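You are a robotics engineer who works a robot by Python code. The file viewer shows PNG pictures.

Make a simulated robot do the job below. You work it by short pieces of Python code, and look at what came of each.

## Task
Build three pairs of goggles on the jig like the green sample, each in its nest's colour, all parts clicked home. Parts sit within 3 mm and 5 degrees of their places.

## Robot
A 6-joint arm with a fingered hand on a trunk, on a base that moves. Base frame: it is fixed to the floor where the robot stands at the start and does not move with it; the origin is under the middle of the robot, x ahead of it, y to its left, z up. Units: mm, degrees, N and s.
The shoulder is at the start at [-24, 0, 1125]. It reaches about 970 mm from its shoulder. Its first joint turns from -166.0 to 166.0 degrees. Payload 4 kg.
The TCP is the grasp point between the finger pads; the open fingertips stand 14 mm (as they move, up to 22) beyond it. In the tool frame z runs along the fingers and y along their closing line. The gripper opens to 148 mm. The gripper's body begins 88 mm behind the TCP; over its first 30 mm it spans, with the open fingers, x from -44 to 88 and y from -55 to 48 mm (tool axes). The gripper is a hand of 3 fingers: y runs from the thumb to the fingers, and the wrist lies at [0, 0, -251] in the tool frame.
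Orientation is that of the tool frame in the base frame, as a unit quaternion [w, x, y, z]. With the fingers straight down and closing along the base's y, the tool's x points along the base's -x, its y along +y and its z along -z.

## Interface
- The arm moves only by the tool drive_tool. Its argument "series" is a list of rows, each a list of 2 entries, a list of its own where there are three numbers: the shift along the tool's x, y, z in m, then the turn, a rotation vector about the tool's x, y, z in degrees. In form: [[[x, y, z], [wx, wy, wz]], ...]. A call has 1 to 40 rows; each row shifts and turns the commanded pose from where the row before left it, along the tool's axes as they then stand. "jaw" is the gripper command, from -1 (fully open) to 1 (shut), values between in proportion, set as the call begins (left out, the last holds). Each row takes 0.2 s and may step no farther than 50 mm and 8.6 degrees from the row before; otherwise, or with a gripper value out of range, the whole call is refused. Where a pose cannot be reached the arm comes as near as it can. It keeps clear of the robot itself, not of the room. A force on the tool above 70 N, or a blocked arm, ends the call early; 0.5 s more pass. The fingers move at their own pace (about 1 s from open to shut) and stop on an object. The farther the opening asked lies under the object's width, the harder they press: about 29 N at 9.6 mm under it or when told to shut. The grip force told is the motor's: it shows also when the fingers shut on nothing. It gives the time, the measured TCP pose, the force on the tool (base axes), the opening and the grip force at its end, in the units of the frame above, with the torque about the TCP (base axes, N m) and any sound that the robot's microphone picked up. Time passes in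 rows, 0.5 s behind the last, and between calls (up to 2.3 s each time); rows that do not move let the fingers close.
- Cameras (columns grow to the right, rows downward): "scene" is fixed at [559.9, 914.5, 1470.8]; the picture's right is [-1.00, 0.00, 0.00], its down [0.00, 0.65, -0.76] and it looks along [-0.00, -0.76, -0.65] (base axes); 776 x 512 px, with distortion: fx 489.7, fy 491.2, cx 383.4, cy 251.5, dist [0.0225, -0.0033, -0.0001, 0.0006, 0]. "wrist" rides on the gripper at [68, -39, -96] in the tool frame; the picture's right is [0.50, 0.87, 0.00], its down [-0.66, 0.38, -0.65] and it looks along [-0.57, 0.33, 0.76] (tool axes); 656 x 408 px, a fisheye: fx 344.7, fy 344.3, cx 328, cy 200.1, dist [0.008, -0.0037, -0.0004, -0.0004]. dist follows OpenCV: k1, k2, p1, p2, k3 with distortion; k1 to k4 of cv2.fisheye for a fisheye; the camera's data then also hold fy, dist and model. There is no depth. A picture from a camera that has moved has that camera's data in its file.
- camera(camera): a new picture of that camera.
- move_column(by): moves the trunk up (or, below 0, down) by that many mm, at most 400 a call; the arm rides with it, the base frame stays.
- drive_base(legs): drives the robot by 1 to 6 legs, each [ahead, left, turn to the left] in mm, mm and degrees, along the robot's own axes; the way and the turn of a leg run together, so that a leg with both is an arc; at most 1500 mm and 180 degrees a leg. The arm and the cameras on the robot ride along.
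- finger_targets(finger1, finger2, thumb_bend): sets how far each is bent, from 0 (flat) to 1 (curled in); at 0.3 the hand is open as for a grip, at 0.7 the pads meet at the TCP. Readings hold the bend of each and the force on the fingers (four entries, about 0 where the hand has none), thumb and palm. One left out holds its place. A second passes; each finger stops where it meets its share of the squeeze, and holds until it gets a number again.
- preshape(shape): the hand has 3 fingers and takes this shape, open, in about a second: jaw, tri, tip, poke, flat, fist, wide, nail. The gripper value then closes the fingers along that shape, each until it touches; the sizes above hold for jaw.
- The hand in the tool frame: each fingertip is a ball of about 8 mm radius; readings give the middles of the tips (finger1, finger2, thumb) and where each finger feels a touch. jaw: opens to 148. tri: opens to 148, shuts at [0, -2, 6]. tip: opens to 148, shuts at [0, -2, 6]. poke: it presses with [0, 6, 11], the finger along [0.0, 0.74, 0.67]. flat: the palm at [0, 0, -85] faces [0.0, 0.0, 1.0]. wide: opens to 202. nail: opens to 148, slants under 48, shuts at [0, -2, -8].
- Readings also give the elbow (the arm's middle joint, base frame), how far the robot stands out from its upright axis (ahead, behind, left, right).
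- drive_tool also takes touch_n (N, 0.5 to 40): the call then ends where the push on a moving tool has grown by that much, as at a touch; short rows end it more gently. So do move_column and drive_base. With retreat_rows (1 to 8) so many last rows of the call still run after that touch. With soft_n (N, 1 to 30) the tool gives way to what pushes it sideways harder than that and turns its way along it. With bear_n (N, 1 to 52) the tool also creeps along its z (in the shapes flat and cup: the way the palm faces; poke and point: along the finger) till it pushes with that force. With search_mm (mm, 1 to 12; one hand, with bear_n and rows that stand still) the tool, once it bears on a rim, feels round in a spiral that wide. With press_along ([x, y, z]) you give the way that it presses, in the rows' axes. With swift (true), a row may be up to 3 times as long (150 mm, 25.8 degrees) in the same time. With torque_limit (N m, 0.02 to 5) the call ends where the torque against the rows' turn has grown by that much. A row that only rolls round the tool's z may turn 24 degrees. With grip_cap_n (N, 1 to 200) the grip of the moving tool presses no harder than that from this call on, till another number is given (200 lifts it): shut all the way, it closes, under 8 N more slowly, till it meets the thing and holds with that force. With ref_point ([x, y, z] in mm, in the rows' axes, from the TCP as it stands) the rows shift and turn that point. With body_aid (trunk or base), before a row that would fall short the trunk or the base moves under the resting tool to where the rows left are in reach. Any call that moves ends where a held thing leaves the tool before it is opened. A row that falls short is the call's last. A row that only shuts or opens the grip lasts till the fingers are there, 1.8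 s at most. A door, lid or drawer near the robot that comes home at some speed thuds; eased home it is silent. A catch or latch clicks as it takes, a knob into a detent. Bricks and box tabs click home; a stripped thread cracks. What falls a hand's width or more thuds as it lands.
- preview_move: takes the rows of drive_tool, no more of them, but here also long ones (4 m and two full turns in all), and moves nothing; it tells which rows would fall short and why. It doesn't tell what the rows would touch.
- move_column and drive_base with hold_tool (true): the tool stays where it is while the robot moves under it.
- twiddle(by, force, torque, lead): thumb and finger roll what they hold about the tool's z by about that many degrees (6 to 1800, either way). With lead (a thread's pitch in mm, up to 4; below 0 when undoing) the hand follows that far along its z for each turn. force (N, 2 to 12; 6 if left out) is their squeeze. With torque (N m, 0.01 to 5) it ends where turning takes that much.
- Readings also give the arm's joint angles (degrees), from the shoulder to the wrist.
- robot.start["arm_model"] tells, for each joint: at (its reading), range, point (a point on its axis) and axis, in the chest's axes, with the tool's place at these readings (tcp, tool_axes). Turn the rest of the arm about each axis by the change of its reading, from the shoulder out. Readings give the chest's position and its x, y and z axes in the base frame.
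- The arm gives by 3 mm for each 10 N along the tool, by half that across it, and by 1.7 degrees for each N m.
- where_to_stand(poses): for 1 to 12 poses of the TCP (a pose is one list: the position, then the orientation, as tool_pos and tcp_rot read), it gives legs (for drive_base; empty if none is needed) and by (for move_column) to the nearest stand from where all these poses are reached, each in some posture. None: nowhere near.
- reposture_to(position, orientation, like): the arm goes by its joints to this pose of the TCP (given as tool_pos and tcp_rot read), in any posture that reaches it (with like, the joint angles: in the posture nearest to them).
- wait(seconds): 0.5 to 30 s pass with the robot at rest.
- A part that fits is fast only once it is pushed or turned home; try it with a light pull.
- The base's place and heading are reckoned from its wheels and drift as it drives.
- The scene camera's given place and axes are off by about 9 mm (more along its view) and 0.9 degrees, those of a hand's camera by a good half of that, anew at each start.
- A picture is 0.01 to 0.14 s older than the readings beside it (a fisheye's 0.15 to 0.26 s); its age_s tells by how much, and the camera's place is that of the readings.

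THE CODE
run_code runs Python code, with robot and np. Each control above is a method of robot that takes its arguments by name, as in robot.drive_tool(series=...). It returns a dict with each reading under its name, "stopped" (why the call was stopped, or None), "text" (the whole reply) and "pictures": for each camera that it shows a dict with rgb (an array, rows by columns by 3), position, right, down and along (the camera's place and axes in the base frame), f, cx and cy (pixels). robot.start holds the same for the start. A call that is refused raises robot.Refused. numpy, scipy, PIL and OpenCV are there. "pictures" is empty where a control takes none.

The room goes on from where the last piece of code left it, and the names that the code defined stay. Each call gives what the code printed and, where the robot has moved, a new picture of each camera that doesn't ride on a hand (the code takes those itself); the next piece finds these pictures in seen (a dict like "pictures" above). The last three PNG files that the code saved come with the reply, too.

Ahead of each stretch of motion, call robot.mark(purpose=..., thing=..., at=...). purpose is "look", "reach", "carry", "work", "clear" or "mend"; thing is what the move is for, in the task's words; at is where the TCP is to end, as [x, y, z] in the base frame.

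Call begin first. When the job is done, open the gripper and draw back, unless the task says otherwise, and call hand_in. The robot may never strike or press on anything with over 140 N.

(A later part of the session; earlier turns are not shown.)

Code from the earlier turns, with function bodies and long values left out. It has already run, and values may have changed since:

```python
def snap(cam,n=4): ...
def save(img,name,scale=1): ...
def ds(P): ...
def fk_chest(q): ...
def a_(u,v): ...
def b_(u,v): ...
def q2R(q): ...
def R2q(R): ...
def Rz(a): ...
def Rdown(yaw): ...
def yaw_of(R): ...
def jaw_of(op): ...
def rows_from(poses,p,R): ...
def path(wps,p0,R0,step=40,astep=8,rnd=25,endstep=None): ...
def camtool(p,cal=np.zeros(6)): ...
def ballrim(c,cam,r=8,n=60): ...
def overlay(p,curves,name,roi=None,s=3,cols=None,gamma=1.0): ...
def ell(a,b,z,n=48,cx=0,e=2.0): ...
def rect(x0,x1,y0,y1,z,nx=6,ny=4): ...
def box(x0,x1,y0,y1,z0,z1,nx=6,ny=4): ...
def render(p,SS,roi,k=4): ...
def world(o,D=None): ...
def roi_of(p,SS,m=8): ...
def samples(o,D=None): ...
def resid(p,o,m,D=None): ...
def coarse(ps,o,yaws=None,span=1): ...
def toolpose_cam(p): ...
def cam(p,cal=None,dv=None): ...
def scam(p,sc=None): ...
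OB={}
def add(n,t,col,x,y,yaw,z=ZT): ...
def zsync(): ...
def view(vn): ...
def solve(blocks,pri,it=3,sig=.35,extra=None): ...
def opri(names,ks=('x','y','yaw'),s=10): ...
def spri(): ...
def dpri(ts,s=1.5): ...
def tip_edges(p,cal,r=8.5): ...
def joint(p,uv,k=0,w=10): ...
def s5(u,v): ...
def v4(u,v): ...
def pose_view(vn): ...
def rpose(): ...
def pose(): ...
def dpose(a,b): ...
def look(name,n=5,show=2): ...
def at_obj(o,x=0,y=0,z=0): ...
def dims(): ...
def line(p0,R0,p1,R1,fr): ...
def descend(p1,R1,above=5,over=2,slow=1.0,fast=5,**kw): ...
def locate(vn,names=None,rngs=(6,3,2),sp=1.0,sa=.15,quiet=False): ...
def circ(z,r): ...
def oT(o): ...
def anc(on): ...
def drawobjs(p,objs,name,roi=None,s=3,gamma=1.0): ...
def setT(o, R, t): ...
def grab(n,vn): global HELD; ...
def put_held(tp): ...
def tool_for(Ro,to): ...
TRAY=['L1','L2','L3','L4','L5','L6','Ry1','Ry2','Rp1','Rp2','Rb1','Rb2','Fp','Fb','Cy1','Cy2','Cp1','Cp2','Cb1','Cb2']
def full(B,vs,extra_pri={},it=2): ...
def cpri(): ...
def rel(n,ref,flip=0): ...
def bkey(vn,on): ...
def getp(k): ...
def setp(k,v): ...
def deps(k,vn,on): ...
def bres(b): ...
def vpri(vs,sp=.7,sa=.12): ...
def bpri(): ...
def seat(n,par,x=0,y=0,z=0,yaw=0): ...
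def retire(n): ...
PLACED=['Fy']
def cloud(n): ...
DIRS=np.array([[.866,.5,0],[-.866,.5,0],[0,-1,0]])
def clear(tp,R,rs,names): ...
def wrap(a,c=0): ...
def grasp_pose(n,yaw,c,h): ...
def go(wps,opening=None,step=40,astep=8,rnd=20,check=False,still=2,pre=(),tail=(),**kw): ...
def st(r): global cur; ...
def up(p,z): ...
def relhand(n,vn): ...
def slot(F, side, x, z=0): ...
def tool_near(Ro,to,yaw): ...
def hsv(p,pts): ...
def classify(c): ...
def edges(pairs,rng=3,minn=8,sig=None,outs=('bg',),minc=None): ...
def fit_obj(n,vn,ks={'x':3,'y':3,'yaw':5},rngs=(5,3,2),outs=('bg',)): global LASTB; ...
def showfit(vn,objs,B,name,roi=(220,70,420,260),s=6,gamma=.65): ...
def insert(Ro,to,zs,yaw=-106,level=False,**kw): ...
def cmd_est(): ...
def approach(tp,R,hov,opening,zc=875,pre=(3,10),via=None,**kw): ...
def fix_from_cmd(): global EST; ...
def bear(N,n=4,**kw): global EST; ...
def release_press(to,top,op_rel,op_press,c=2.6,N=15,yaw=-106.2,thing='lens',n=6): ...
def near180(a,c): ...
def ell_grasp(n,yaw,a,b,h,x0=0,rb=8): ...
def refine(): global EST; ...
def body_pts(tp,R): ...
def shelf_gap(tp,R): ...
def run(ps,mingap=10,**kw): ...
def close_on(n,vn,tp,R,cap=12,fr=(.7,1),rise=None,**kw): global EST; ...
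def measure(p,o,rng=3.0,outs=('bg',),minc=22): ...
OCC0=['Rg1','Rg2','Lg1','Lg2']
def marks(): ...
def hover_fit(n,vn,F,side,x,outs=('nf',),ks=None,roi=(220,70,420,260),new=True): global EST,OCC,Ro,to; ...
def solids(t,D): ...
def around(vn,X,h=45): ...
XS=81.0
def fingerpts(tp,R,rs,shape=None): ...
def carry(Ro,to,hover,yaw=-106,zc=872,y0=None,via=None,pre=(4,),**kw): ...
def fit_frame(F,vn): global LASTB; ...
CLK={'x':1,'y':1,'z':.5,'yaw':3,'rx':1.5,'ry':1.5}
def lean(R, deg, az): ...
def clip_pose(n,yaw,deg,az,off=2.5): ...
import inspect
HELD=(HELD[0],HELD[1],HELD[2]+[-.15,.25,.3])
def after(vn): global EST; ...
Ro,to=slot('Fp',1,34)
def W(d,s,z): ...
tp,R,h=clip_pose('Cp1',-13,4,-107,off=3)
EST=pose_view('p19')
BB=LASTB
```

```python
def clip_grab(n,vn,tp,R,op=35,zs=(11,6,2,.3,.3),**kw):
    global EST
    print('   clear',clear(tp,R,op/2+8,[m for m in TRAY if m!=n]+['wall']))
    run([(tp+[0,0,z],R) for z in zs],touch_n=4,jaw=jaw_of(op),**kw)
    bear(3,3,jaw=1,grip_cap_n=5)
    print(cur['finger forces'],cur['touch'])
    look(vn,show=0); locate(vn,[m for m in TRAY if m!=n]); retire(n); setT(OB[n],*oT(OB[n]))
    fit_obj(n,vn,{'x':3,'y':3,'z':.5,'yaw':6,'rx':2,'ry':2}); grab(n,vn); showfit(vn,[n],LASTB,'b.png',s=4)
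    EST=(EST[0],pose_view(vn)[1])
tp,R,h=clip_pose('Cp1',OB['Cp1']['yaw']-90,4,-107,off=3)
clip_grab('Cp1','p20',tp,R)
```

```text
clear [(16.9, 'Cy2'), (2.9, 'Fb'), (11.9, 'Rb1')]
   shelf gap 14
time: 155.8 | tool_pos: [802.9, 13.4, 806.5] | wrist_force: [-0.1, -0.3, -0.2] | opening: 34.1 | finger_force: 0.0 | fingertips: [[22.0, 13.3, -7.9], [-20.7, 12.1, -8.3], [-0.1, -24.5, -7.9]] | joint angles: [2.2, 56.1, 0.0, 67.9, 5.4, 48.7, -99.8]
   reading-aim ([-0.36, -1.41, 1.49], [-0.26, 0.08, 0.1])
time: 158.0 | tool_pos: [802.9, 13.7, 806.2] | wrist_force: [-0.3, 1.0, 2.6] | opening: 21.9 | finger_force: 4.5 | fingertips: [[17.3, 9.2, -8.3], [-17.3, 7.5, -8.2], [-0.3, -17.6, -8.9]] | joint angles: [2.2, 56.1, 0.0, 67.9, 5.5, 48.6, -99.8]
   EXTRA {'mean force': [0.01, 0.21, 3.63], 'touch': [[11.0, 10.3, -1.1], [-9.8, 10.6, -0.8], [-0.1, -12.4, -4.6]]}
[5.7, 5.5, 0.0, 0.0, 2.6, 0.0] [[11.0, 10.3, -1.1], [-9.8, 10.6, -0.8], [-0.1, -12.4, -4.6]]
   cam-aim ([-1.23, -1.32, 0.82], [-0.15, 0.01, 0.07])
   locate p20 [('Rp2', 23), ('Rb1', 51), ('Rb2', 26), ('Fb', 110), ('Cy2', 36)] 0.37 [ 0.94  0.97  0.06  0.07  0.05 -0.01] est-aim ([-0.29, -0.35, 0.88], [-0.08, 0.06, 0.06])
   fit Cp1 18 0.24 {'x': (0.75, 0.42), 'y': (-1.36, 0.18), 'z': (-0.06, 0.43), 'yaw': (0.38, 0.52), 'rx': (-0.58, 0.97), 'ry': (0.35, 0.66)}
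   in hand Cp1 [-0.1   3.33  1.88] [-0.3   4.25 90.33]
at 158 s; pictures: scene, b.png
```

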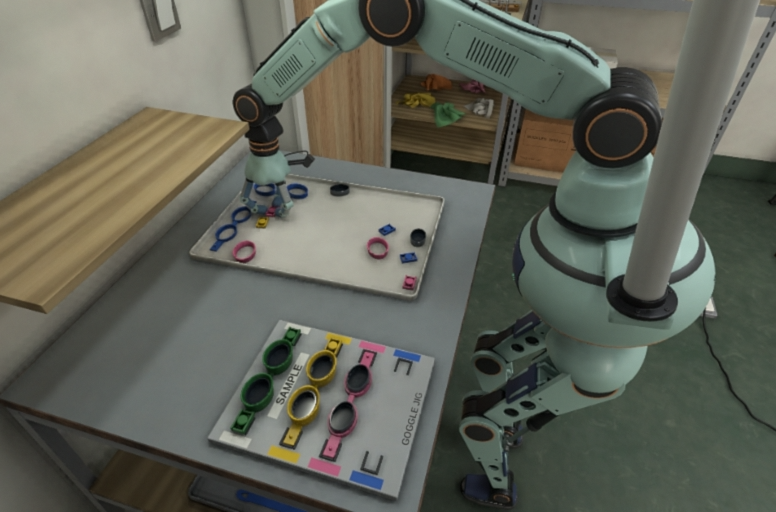

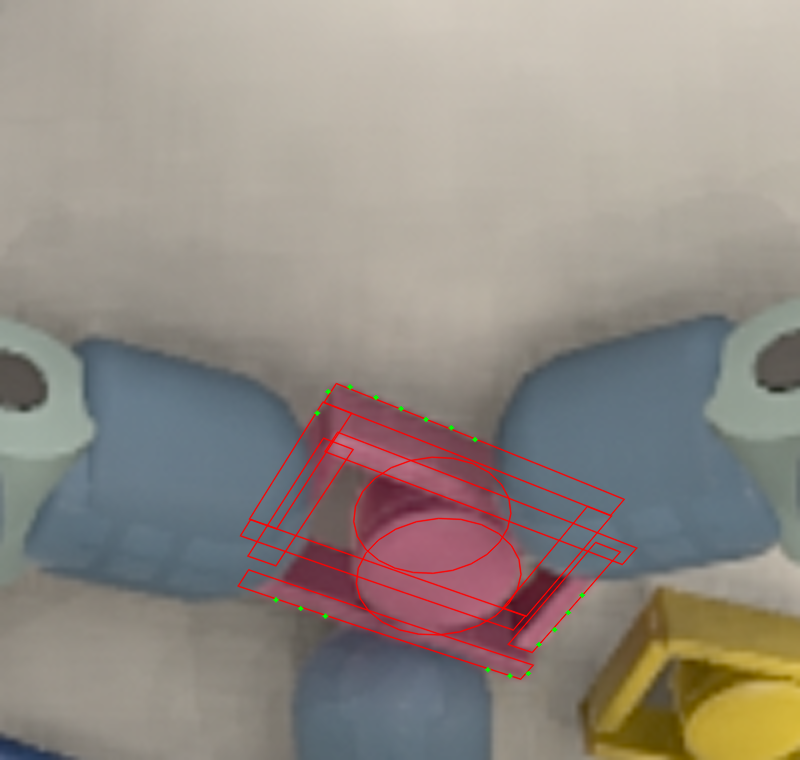

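```python
Ro,to=slot('Fp',-1,XS)
robot.mark(purpose='carry',thing='pink clip',at=list(tool_near(Ro,to+[0,0,3.3],-16)[0]))
carry(Ro,to,15,yaw=-16,zc=862,pre=(4,12,20),via=[(W(390,266,862),EST[1])])
print(cur['finger forces'],cur['touch'])
hover_fit('Cp1','h10','Fp',-1,XS,outs=('bg','dark'),ks={**CLK,'rx':2.5,'ry':2.5})
```

```text
shelf gap 15
time: 162.5 | tool_pos: [575.0, 419.3, 828.8] | wrist_force: [-0.2, -0.2, 0.0] | opening: 20.5 | finger_force: 5.1 | fingertips: [[17.4, 8.2, -8.2], [-17.3, 7.5, -8.2], [0.2, -16.8, -9.0]] | joint angles: [-44.2, 34.2, 0.0, 120.0, -6.9, 17.9, -39.2]
   EXTRA {'mean force': [0.22, -0.02, -0.11], 'touch': [[11.3, 10.2, -0.9], [-9.7, 9.7, -1.2], [2.3, -11.8, -2.2]]}
   reading-aim ([0.23, 1.24, -0.01], [-0.22, 0.11, -0.28])
[4.6, 4.7, 0.0, 0.1, 2.4, 0.0] [[11.3, 10.2, -0.9], [-9.7, 9.7, -1.2], [2.3, -11.8, -2.2]]
   cam-aim ([0.27, 0.5, -0.5], [-0.16, 0.08, -0.26])
   locate h10 [('Ny', 9), ('Np', 16), ('Nb', 116), ('Ty', 25), ('Tb', 42), ('Fg', 23), ('Rg1', 22), ('Rg2', 18), ('Fy', 18), ('Ry1', 24), ('Ry2', 14)] 0.46 [-0.95 -0.5  -0.43  0.12 -0.02 -0.03] est-aim ([-0.69, -0.0, -0.92], [-0.04, 0.05, -0.29])
   fit Cp1 20 0.45 {'x': (-0.47, 0.37), 'y': (0.01, 0.13), 'z': (-0.31, 0.39), 'yaw': (0.12, 0.68), 'rx': (0.75, 1.31), 'ry': (-2.79, 0.64)}
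   in hand Cp1 [0.35 3.18 2.18] [ 0.46  1.46 90.44]
   rel Cp1 [-0.32  1.1  13.76] [ 0.79 -2.74 -0.2 ]
at 163 s; pictures: scene, a.png
```

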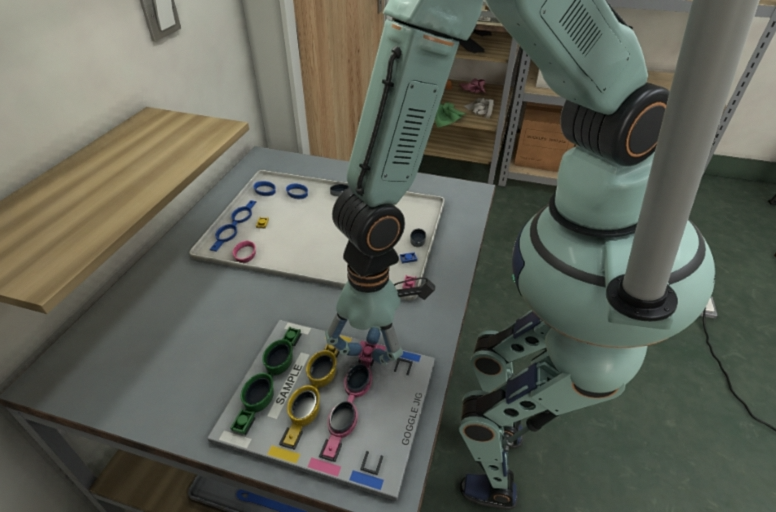

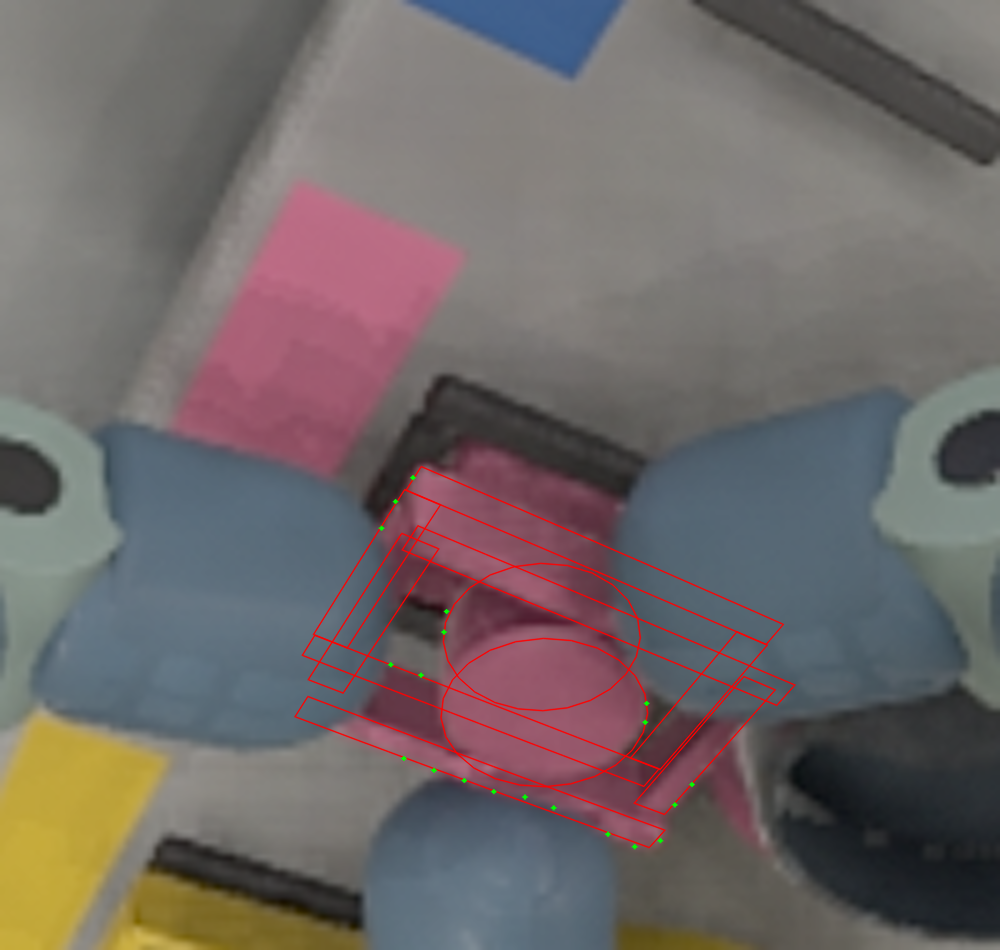

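```python
OB['Cp1']['rx']*=.3; grab('Cp1','h10')
robot.mark(purpose='work',thing='pink clip',at=list(tool_near(Ro,to+[0,0,3.3],-16)[0]))
insert(Ro,to,(11.6,10.3,9,7.8,6.6,5.4,4.2,3.1,2.0,2.0,2.0),yaw=-16,level=True,touch_n=7)
print(cur['finger forces'],cur['touch'])
hover_fit('Cp1','i10','Fp',-1,XS,outs=('bg','dark'),ks={**CLK,'rx':2.5,'ry':2.5})
```

```text
in hand Cp1 [0.35 3.18 2.18] [-9.000e-02  1.460e+00  9.046e+01]
time: 164.9 | tool_pos: [575.7, 418.9, 818.1] | wrist_force: [1.5, -0.4, 5.7] | opening: 21.0 | finger_force: 4.8 | fingertips: [[17.2, 10.0, -7.5], [-17.3, 7.5, -8.2], [0.2, -16.8, -9.0]] | joint angles: [-45.2, 36.1, 0.0, 118.4, -13.0, 19.3, -32.8]
   EXTRA {'mean force': [1.19, -1.34, 5.63], 'touch': [[10.4, 10.3, -0.5], [-10.9, 9.9, -0.8], [0.7, -12.2, -2.3]], 'heard': 'snap'}
   reading-aim ([0.45, 0.75, 1.82], [0.23, -0.27, 0.19])
[4.9, 6.0, 0.1, 0.0, 4.8, 0.0] [[10.4, 10.3, -0.5], [-10.9, 9.9, -0.8], [0.7, -12.2, -2.3]]
   cam-aim ([1.06, -0.31, 2.32], [0.22, -0.16, 0.18])
   locate i10 [('Ny', 9), ('Np', 15), ('Nb', 109), ('Ty', 28), ('Tp', 14), ('Tb', 40), ('Fg', 20), ('Rg1', 20), ('Rg2', 18), ('Fy', 14), ('Ry1', 19), ('Ry2', 10)] 0.47 [-1.22  0.11 -0.5   0.05 -0.12 -0.02] est-aim ([-0.16, -0.2, 1.82], [0.27, -0.28, 0.15])
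   fit Cp1 24 0.53 {'x': (0.21, 0.4), 'y': (0.23, 0.14), 'z': (-0.02, 0.42), 'yaw': (0.57, 0.56), 'rx': (-0.13, 1.06), 'ry': (-0.37, 0.64)}
   in hand Cp1 [0.22 3.46 2.21] [-0.21  1.08 91.03]
   rel Cp1 [ 0.05 -0.04  3.82] [-0.32 -0.71  0.73]
at 165 s; pictures: scene, a.png
```

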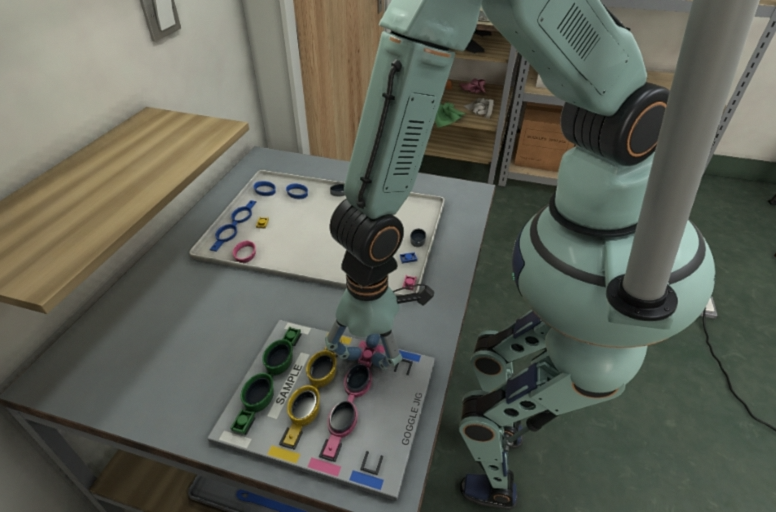

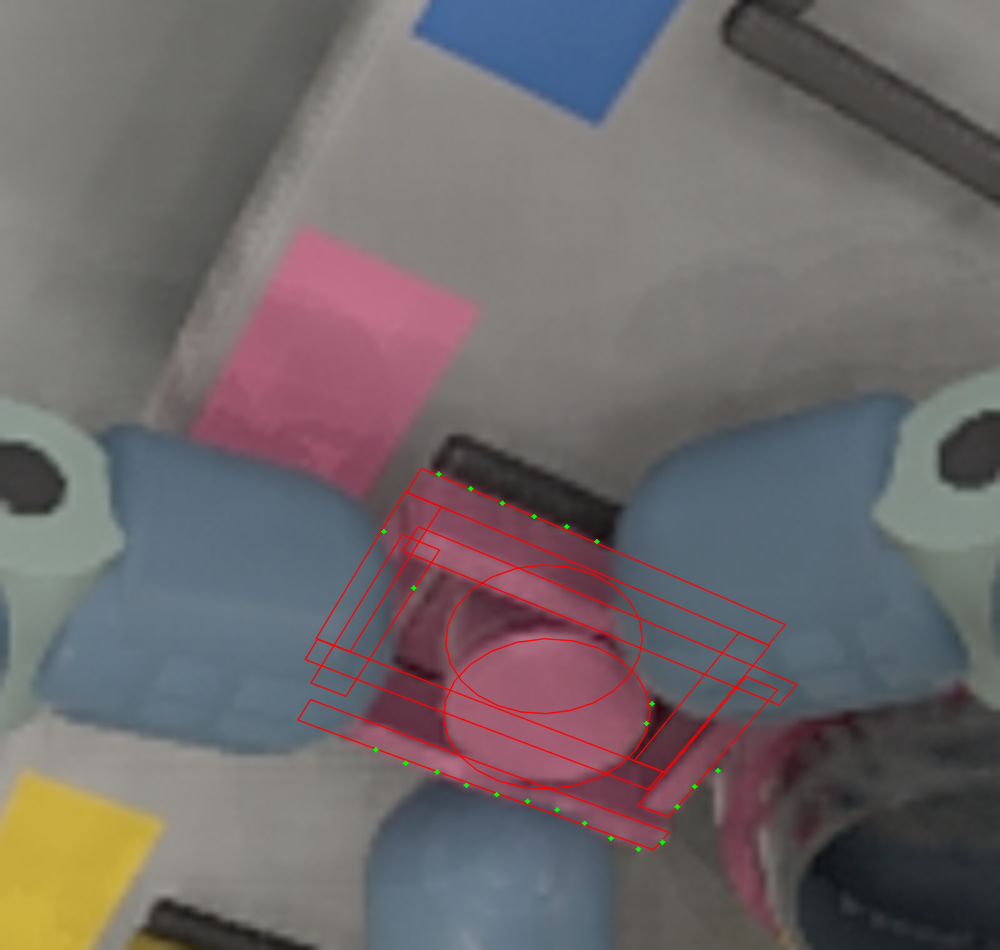

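```python
seat('Cp1','Fp',-XS,0,3.5,0); PLACED.append('Cp1')
def cpose(n,yaw,deg,az,yp,r):
    # pinch line of the two fingers at yp along the hand's y from the clip's middle; lowest part on the tray
    R0=Rdown(yaw); R=lean(R0,deg,az); c=at_obj(OB[n])
    N=(DIRS*(r-6.2))@R.T; B=(DIRS*r+[0,0,-8.3])@R.T
    low=min(N[:,2].min(),(B[:,2]-8).min())
    Nc=np.array([[10.5,9.7,-.9],[-10.5,9.7,-.9]])@R.T
    tp=c+R0[:,1]*yp-np.r_[Nc.mean(0)[:2],low]
    th=tp+R@np.array([0,-max(7.7+yp-9.7,0),-.9])
    return tp,R,np.r_[Nc[:,2]-low,th[2]-c[2]]
y0=OB['Cy2']['yaw']-270
for yp in (9,11):
  for az in (-105,-115,-125,-135,-150):
    for deg in np.arange(10,20,.5):
        tp,R,h=cpose('Cy2',y0,deg,az,yp,22)
        if shelf_gap(tp,R)>=9: break
    print(yp,az,deg,round(shelf_gap(tp,R),1),round(shelf_gap(tp+[0,0,13],R),1),np.round(h,1),clear(tp,R,22,['Fb','Rp2','Rb1']),clear(tp,R,19.5,['Fb'])[0])
```

```text
9 -105 15.0 10.2 10.3 [2.8 1.7 6.5] [(-1.7, 'Fb'), (43.6, 'Fb'), (32.1, 'Rp2')] (-0.9, 'Fb')
9 -115 15.0 9.4 9.4 [4.1 2.  7. ] [(0.4, 'Fb'), (43.8, 'Fb'), (32.0, 'Rp2')] (1.4, 'Fb')
9 -125 15.5 10.0 10.0 [5.4 2.4 7.7] [(2.7, 'Fb'), (44.0, 'Fb'), (31.9, 'Rp2')] (3.9, 'Fb')
9 -135 16.0 10.2 10.1 [6.6 2.7 8.1] [(5.0, 'Fb'), (44.2, 'Fb'), (31.4, 'Rp2')] (6.1, 'Fb')
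9 -150 17.5 9.5 9.4 [8.6 3.3 8.7] [(8.5, 'Fb'), (44.4, 'Fb'), (30.3, 'Rp2')] (9.6, 'Fb')
11 -105 14.5 10.2 10.3 [2.7 1.6 6.8] [(-2.1, 'Fb'), (43.2, 'Fb'), (33.4, 'Rp2')] (-1.0, 'Fb')
11 -115 14.5 9.4 9.5 [4.  2.  7.3] [(0.0, 'Fb'), (43.4, 'Fb'), (33.3, 'Rp2')] (1.3, 'Fb')
11 -125 15.0 10.1 10.1 [5.2 2.3 7.9] [(2.3, 'Fb'), (43.6, 'Fb'), (33.2, 'Rp2')] (3.4, 'Fb')
11 -135 15.5 9.8 10.0 [6.5 2.7 8.2] [(4.5, 'Fb'), (43.8, 'Fb'), (32.7, 'Rp2')] (5.5, 'Fb')
11 -150 17.0 9.4 9.2 [8.4 3.2 8.8] [(7.9, 'Fb'), (44.0, 'Fb'), (31.7, 'Rp2')] (8.9, 'Fb')
at 165 s; pictures: none, as the robot has not moved
```

```python
after('i10')
tp,R,h=cpose('Cy2',y0,15,-110,9,22.5); print(h,shelf_gap(tp,R),clear(tp,R,22.5,['Fb']))
robot.mark(purpose='reach',thing='yellow clip',at=list(tp))
p0,R0=EST
wps=[(up(p0,855),Rz(-4)@R0),(W(260,440,866),lean(Rdown(-100),6,-110)),(W(400,315,860),lean(Rdown(y0+12),15,-110)),(tp+[0,0,38],R),(tp+[0,0,19],R)]
ps=go(wps,pre=(.4,4,13),tail=(-4,-5),check=True)
print([round(shelf_gap(*q)) for q in ps])
```

```text
cmd-aim [1.1  0.39 0.42] cmd-seen [ 1.26  0.59 -1.4 ]
[3.56189716 1.93215572 6.87042157] 10.016741677003495 [(-0.8, 'Fb'), (44.1, 'Fb'), (40.3, 'Fb')]
30 every row is in reach
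[258, 258, 258, 259, 250, 237, 224, 213, 201, 190, 180, 169, 156, 143, 128, 112, 96, 79, 64, 49, 38, 31, 28, 18, 12, 10, 10, 10, 10, 10]
at 165 s; pictures: scene
```

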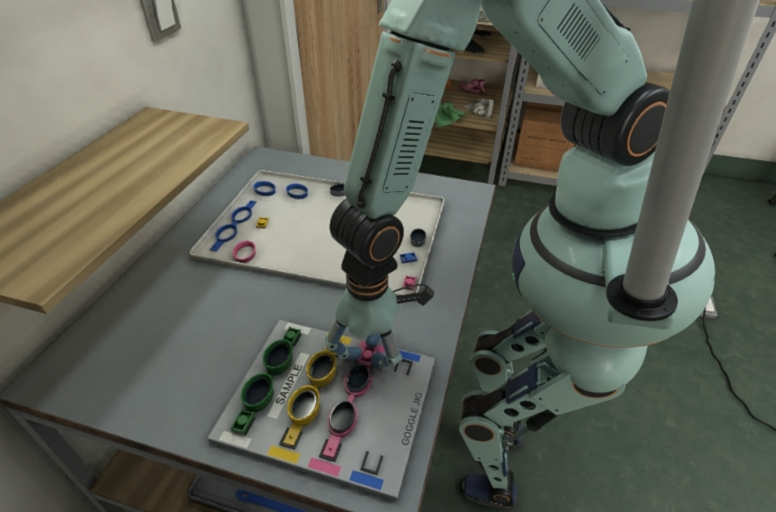

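```python
off=-R[:,2]*np.array([1,1,0])/np.linalg.norm(R[:2,2])
wps=wps[:3]+[(tp+[0,0,38]+off*12,R),(tp+[0,0,20]+off*7,R)]
go(wps,opening=30,pre=(.4,4,13),tail=(-4,-5))
OCC=[]; look('p21',show=2); locate('p21',TRAY); EST=pose_view('p21'); fit_obj('Cy2','p21'); showfit('p21',['Cy2','Fb'],LASTB,'a.png',roi=(150,20,520,300),s=3)
p=snap('scene',3); save(p['rgb'][40:260,170:380],'sc.png',5)
```

```text
shelf gap 17
time: 172.1 | tool_pos: [818.4, 50.8, 824.1] | wrist_force: [0.6, -0.7, -1.0] | opening: 29.4 | finger_force: 0.1 | fingertips: [[20.3, 11.5, -8.1], [-20.0, 10.6, -8.5], [0.0, -22.7, -8.4]] | joint angles: [2.9, 55.0, 0.0, 68.3, 19.8, 50.7, 60.1]
   EXTRA {'mean force': [0.43, -0.12, 0.11]}
   reading-aim ([1.26, -0.65, 1.03], [-0.32, -0.03, 0.22])
   cam-aim ([0.81, -2.69, 1.9], [-0.27, 0.03, 0.23])
   locate p21 [('L6', 19), ('Rp2', 72), ('Rb1', 50), ('Rb2', 43), ('Fb', 43), ('Cy2', 22), ('Cp2', 38)] 0.45 [ 0.34  0.94 -1.6   0.09  0.03 -0.14] est-aim ([1.15, -1.75, 0.29], [-0.18, 0.06, 0.09])
   fit Cy2 19 0.27 {'x': (-0.32, 0.08), 'y': (0.02, 0.08), 'yaw': (-0.37, 0.39)}
at 172 s; pictures: scene, p21.png, a.png, sc.png
```

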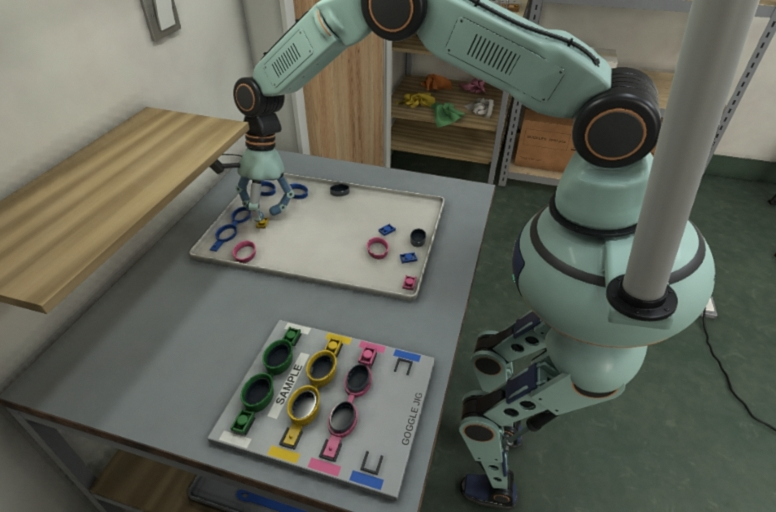

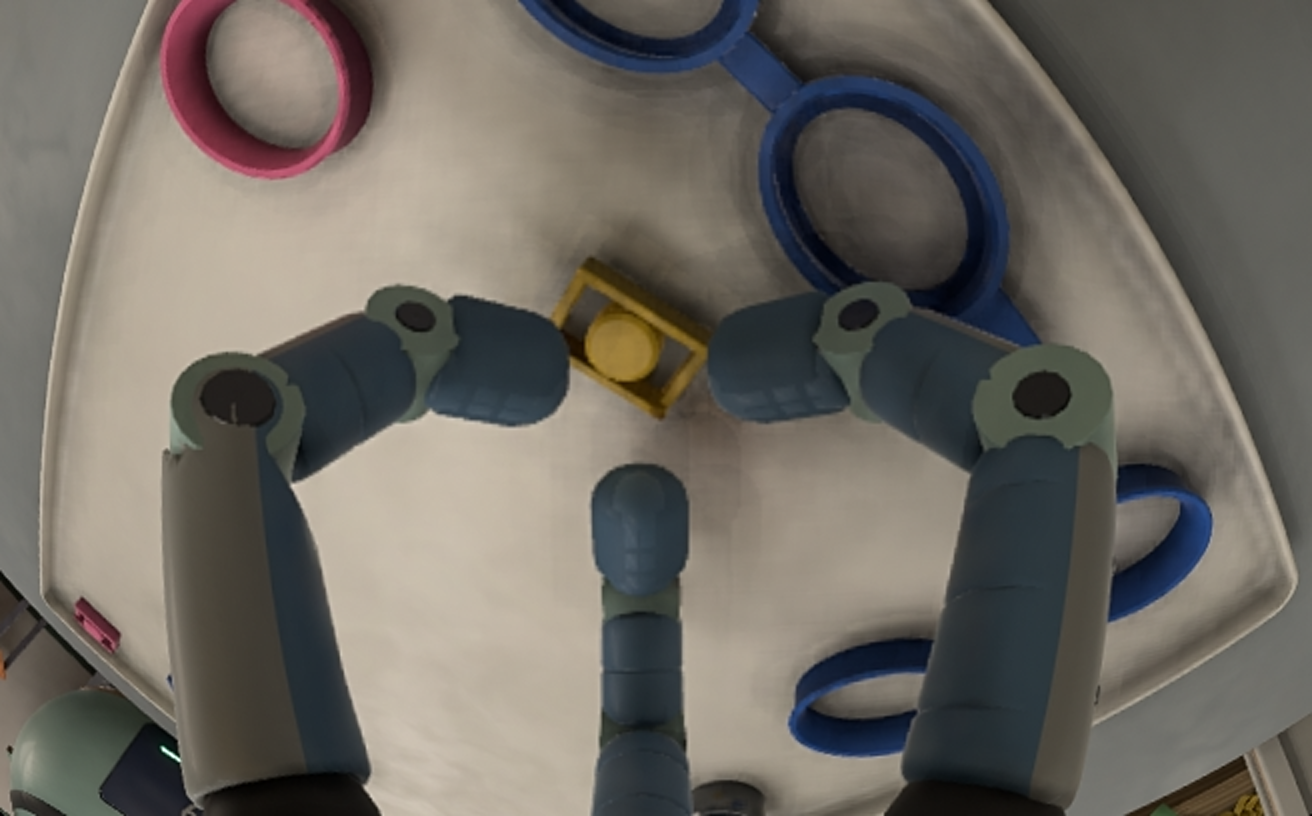

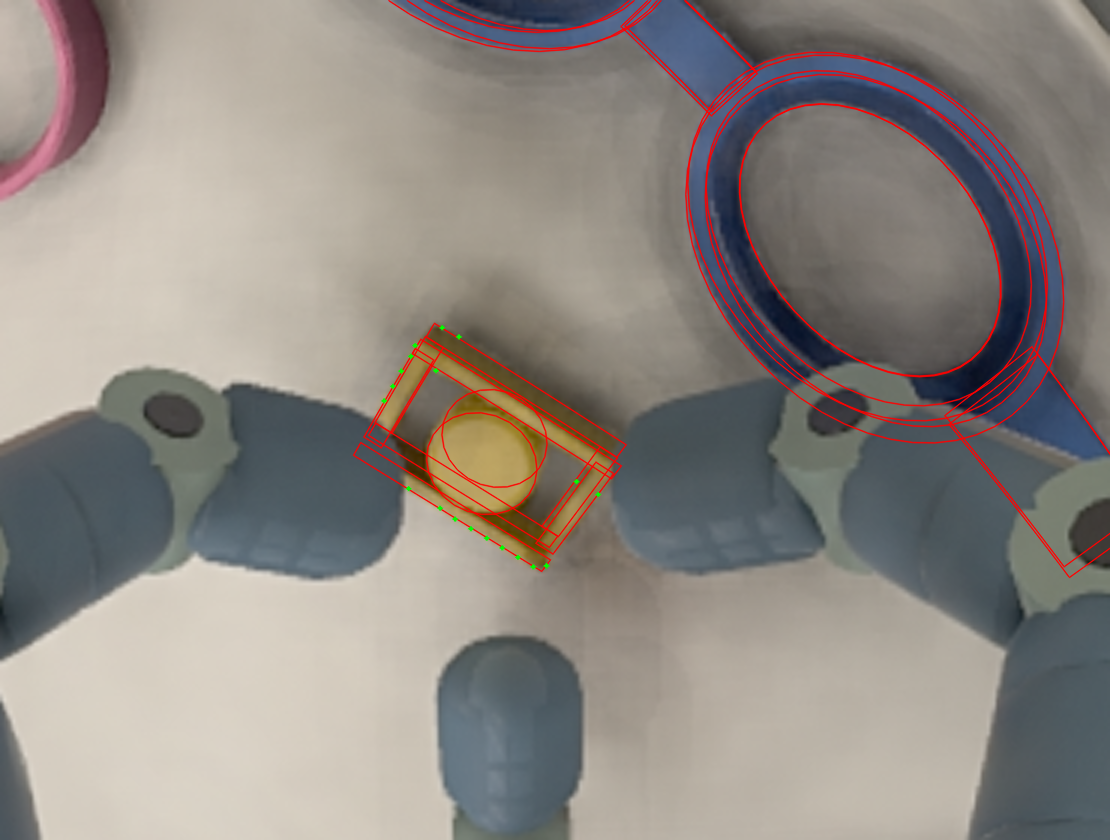

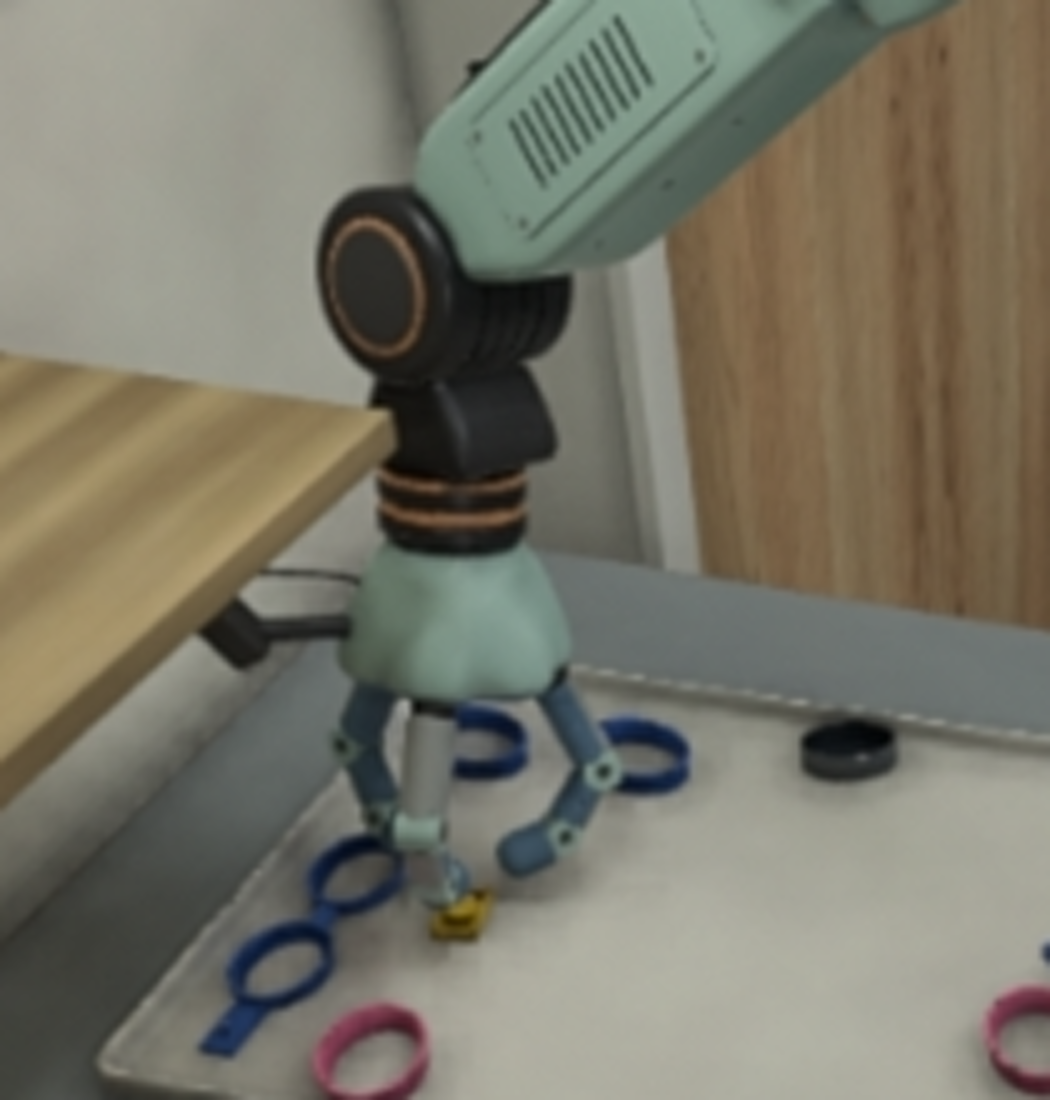

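```python
y0=OB['Cy2']['yaw']-270
tp,R,h=cpose('Cy2',y0,15,-110,9,22.5)
r=run([(tp+[0,0,z]+off*o,R) for z,o in ((12,3),(8.5,.5),(5,0),(2,0),(.3,0),(.3,0))],touch_n=4,mingap=8)
if not r['stopped']:
    bear(3,3,jaw=1,grip_cap_n=5,press_along=list(R.T@[0,0,-1.]))
    print(cur['finger forces'],cur['touch'])
look('p22',show=2); locate('p22',[m for m in TRAY if m not in('Cy2','Fb')]); retire('Cy2'); setT(OB['Cy2'],*oT(OB['Cy2']))
fit_obj('Cy2','p22',{'x':3,'y':3,'z':.5,'yaw':6,'rx':3,'ry':3}); grab('Cy2','p22'); showfit('p22',['Cy2'],LASTB,'b.png',s=4); fit_obj('Fb','p22')
```

```text
shelf gap 10
time: 173.5 | tool_pos: [820.1, 61.3, 808.8] | wrist_force: [-0.6, -1.0, -0.8] | opening: 29.4 | finger_force: 0.1 | fingertips: [[20.3, 11.5, -8.1], [-20.0, 10.6, -8.5], [0.0, -22.7, -8.4]] | joint angles: [2.2, 56.2, 0.0, 68.6, 20.7, 49.2, 60.3]
   reading-aim ([0.87, 3.26, 0.46], [0.14, -0.07, 0.03])
time: 176.1 | tool_pos: [818.4, 60.7, 808.6] | wrist_force: [-0.3, 0.7, 2.7] | opening: 15.1 | finger_force: 5.2 | fingertips: [[16.9, 9.4, -7.2], [-16.6, 8.5, -7.7], [0.3, -10.2, -7.6]] | joint angles: [2.1, 56.3, 0.0, 68.6, 20.7, 49.1, 60.3]
   EXTRA {'mean force': [0.12, 0.04, 2.68], 'touch': [[10.8, 10.4, -0.9], [-9.6, 9.7, -1.0], [1.9, -5.8, -0.1]]}
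[5.9, 5.5, 0.1, 0.0, 3.4, 0.0] [[10.8, 10.4, -0.9], [-9.6, 9.7, -1.0], [1.9, -5.8, -0.1]]
   cam-aim ([0.19, -2.9, 1.68], [0.17, -0.08, 0.2])
   locate p22 [('L1', 9), ('Rp1', 9), ('Rp2', 79), ('Rb1', 27), ('Rb2', 67), ('Cp2', 47)] 0.49 [-0.04  1.39 -1.48  0.05 -0.08 -0.26] est-aim ([0.14, -1.51, 0.2], [0.22, -0.16, -0.07])
Traceback (most recent call last):
  File "code102", line 8, in <module>
    fit_obj('Cy2','p22',{'x':3,'y':3,'z':.5,'yaw':6,'rx':3,'ry':3}); grab('Cy2','p22'); showfit('p22',['Cy2'],LASTB,'b.png',s=4); fit_obj('Fb','p22')
    ~~~~~~~^^^^^^^^^^^^^^^^^^^^^^^^^^^^^^^^^^^^^^^^^^^^^^^^^^^^^^^^
ValueError: need at least one array to concatenate
at 176 s; pictures: scene, p22.png
```

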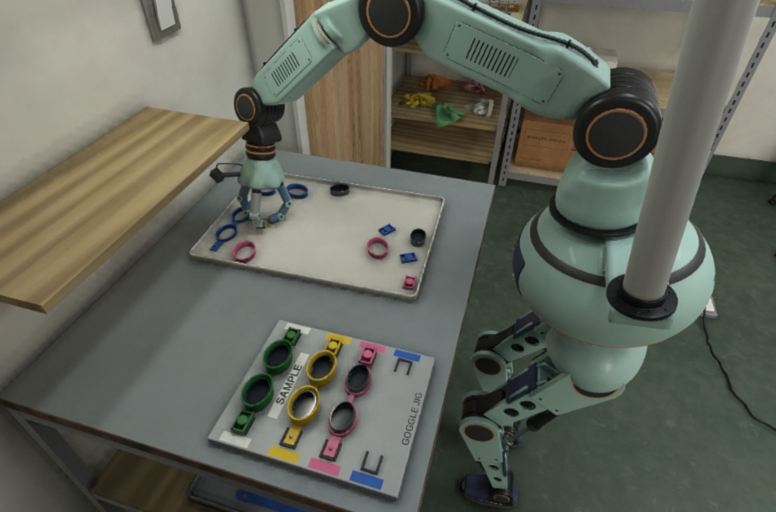

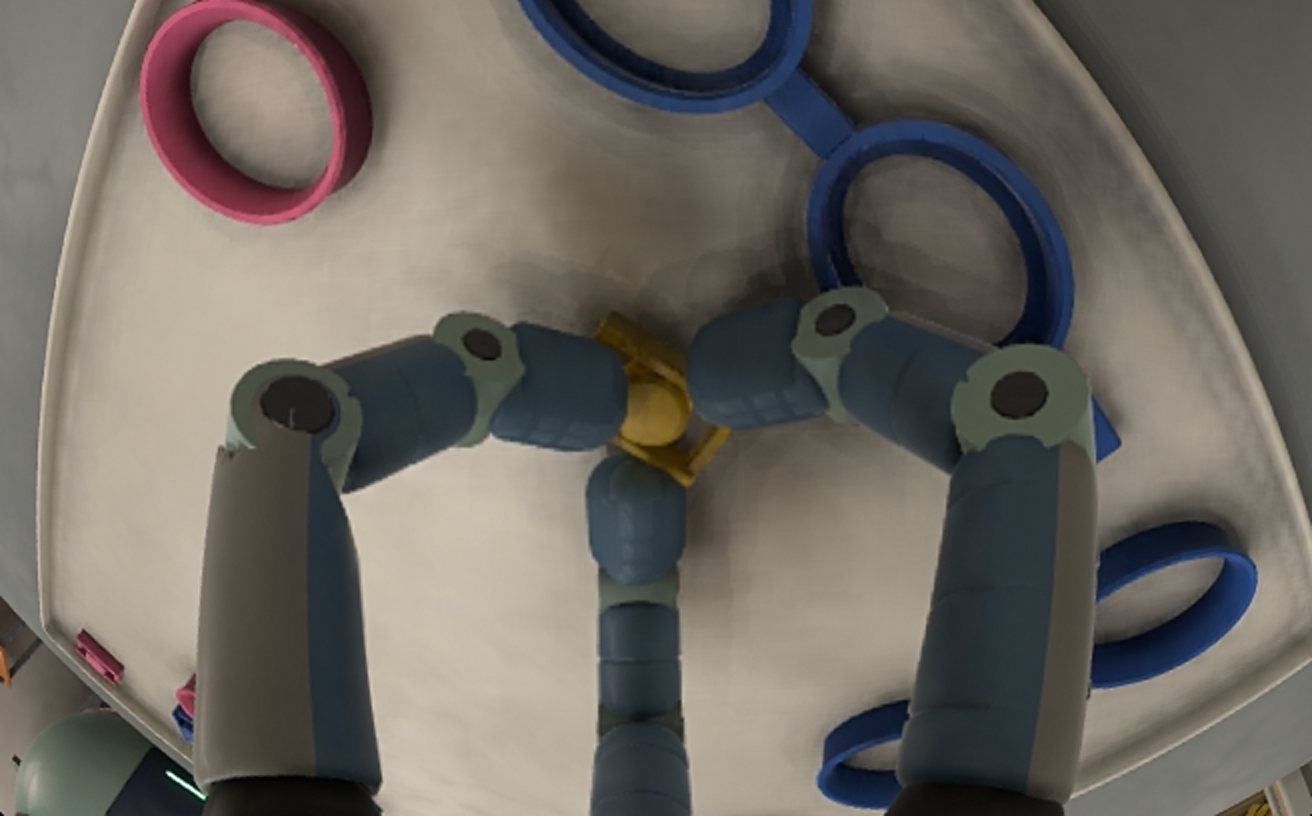

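```python
grab('Cy2','p22'); showfit('p22',['Cy2'],[],'a.png',roi=(270,130,390,260),s=8); showfit('p22',[],[],'b.png',roi=(270,130,390,260),s=8); fit_obj('Fb','p22')
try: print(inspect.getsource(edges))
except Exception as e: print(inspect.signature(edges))
```

```text
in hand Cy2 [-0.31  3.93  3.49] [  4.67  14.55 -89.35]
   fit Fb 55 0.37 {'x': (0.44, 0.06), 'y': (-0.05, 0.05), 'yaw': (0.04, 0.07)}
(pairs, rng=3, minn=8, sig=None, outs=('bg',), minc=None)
at 176 s; pictures: a.png, b.png
```

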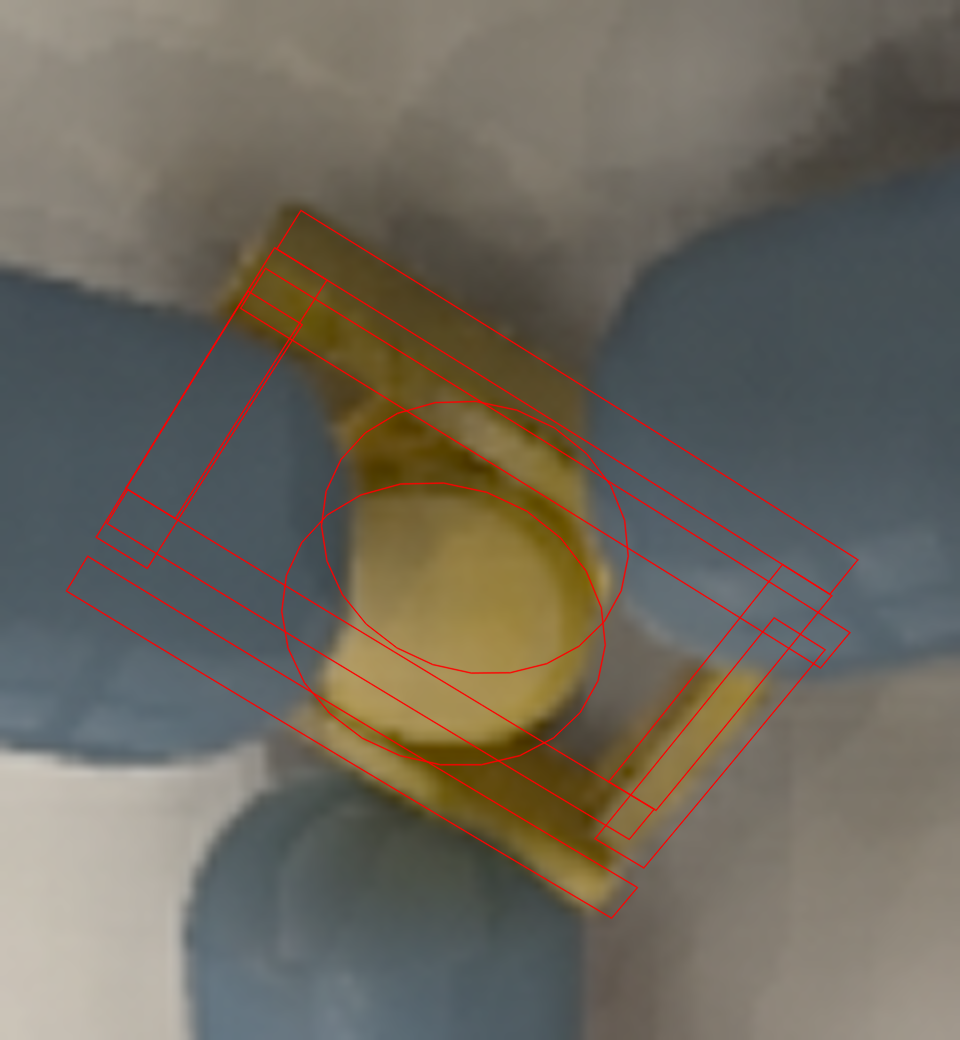

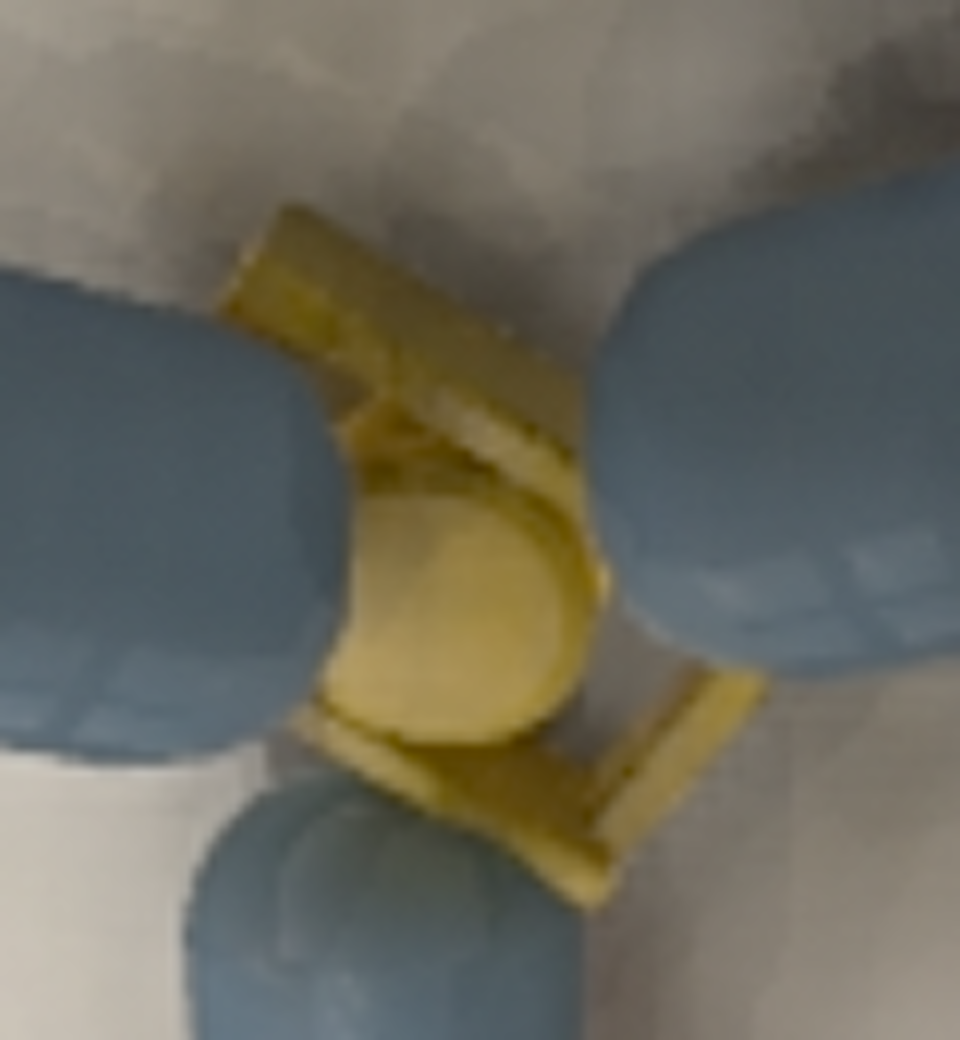

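```python
HELD=(HELD[0],HELD[1],HELD[2]+[0,-.9,0])
EST=pose_view('p22')
Ro,to=slot('Fy',1,XS); tp,Rp=tool_near(Ro,to,-196)
print(yaw_of(Rp),clear(tp+[0,0,3.4],Rp,[19.5,19.5,10.5],['Ry1','L2','Fp','Rg1','Cg1']),clear(tp+[0,0,3.4],Rp,23,['Ry1','L2','Fp','Rg1','Cg1']))
robot.mark(purpose='carry',thing='yellow clip',at=list(tp+[0,0,3.4]))
p0,R0=EST
wps=[(p0+[0,0,38]+off*10,R0),(W(385,310,860),R0),(up(tp,864),Rp),(tp+[0,0,21],Rp)]
go(wps,pre=(3,9,16),tail=(-3,-4),mingap=8)
print(cur['finger forces'],cur['touch'])
look('h11',show=0); put_held(pose_view('h11')); OCC=OCC0+PLACED+['Cy2']; locate('h11',marks()); put_held(pose_view('h11')); rel('Cy2',(Ro,to))
showfit('h11',['Cy2','Fy'],[],'a.png',roi=(250,100,410,260),s=6); showfit('h11',[],[],'b.png',roi=(250,100,410,260),s=6)
```

```text
164.0577649187706 [(4.2, 'Ry1'), (3.6, 'L2'), (18.7, 'Ry1')] [(4.7, 'Ry1'), (0.6, 'L2'), (30.8, 'Ry1')]
   shelf gap 9
time: 181.2 | tool_pos: [678.7, 563.3, 831.7] | wrist_force: [-0.3, 0.2, 0.6] | opening: 14.5 | finger_force: 4.3 | fingertips: [[16.9, 9.4, -7.2], [-17.2, 8.0, -7.8], [0.3, -10.2, -7.6]] | joint angles: [-50.7, 45.5, 0.0, 95.0, 0.7, 20.7, 139.1]
   EXTRA {'mean force': [0.21, 0.29, -0.45], 'touch': [[11.0, 9.6, -0.9], [-11.4, 9.9, -0.9], [1.7, -5.2, -1.5]]}
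   reading-aim ([-1.66, 1.72, -1.64], [0.17, 0.24, 0.1])
[5.3, 4.9, 0.0, 0.0, 1.4, 0.0] [[11.0, 9.6, -0.9], [-11.4, 9.9, -0.9], [1.7, -5.2, -1.5]]
   cam-aim ([-3.25, 1.66, -2.24], [0.12, 0.21, -0.02])
   locate h11 [('Ny', 20), ('Np', 35), ('Nb', 72), ('Ty', 31), ('Tp', 18), ('Tb', 18), ('Rg1', 22), ('Rg2', 11), ('Ry1', 28), ('Fp', 24)] 0.5 [ 0.56 -0.99 -0.89 -0.08  0.07  0.52] est-aim ([-2.7, 0.67, -3.13], [0.05, 0.28, 0.51])
   rel Cy2 [-0.12  2.78 13.87] [0.28 0.03 0.51]
at 181 s; pictures: scene, a.png, b.png
```

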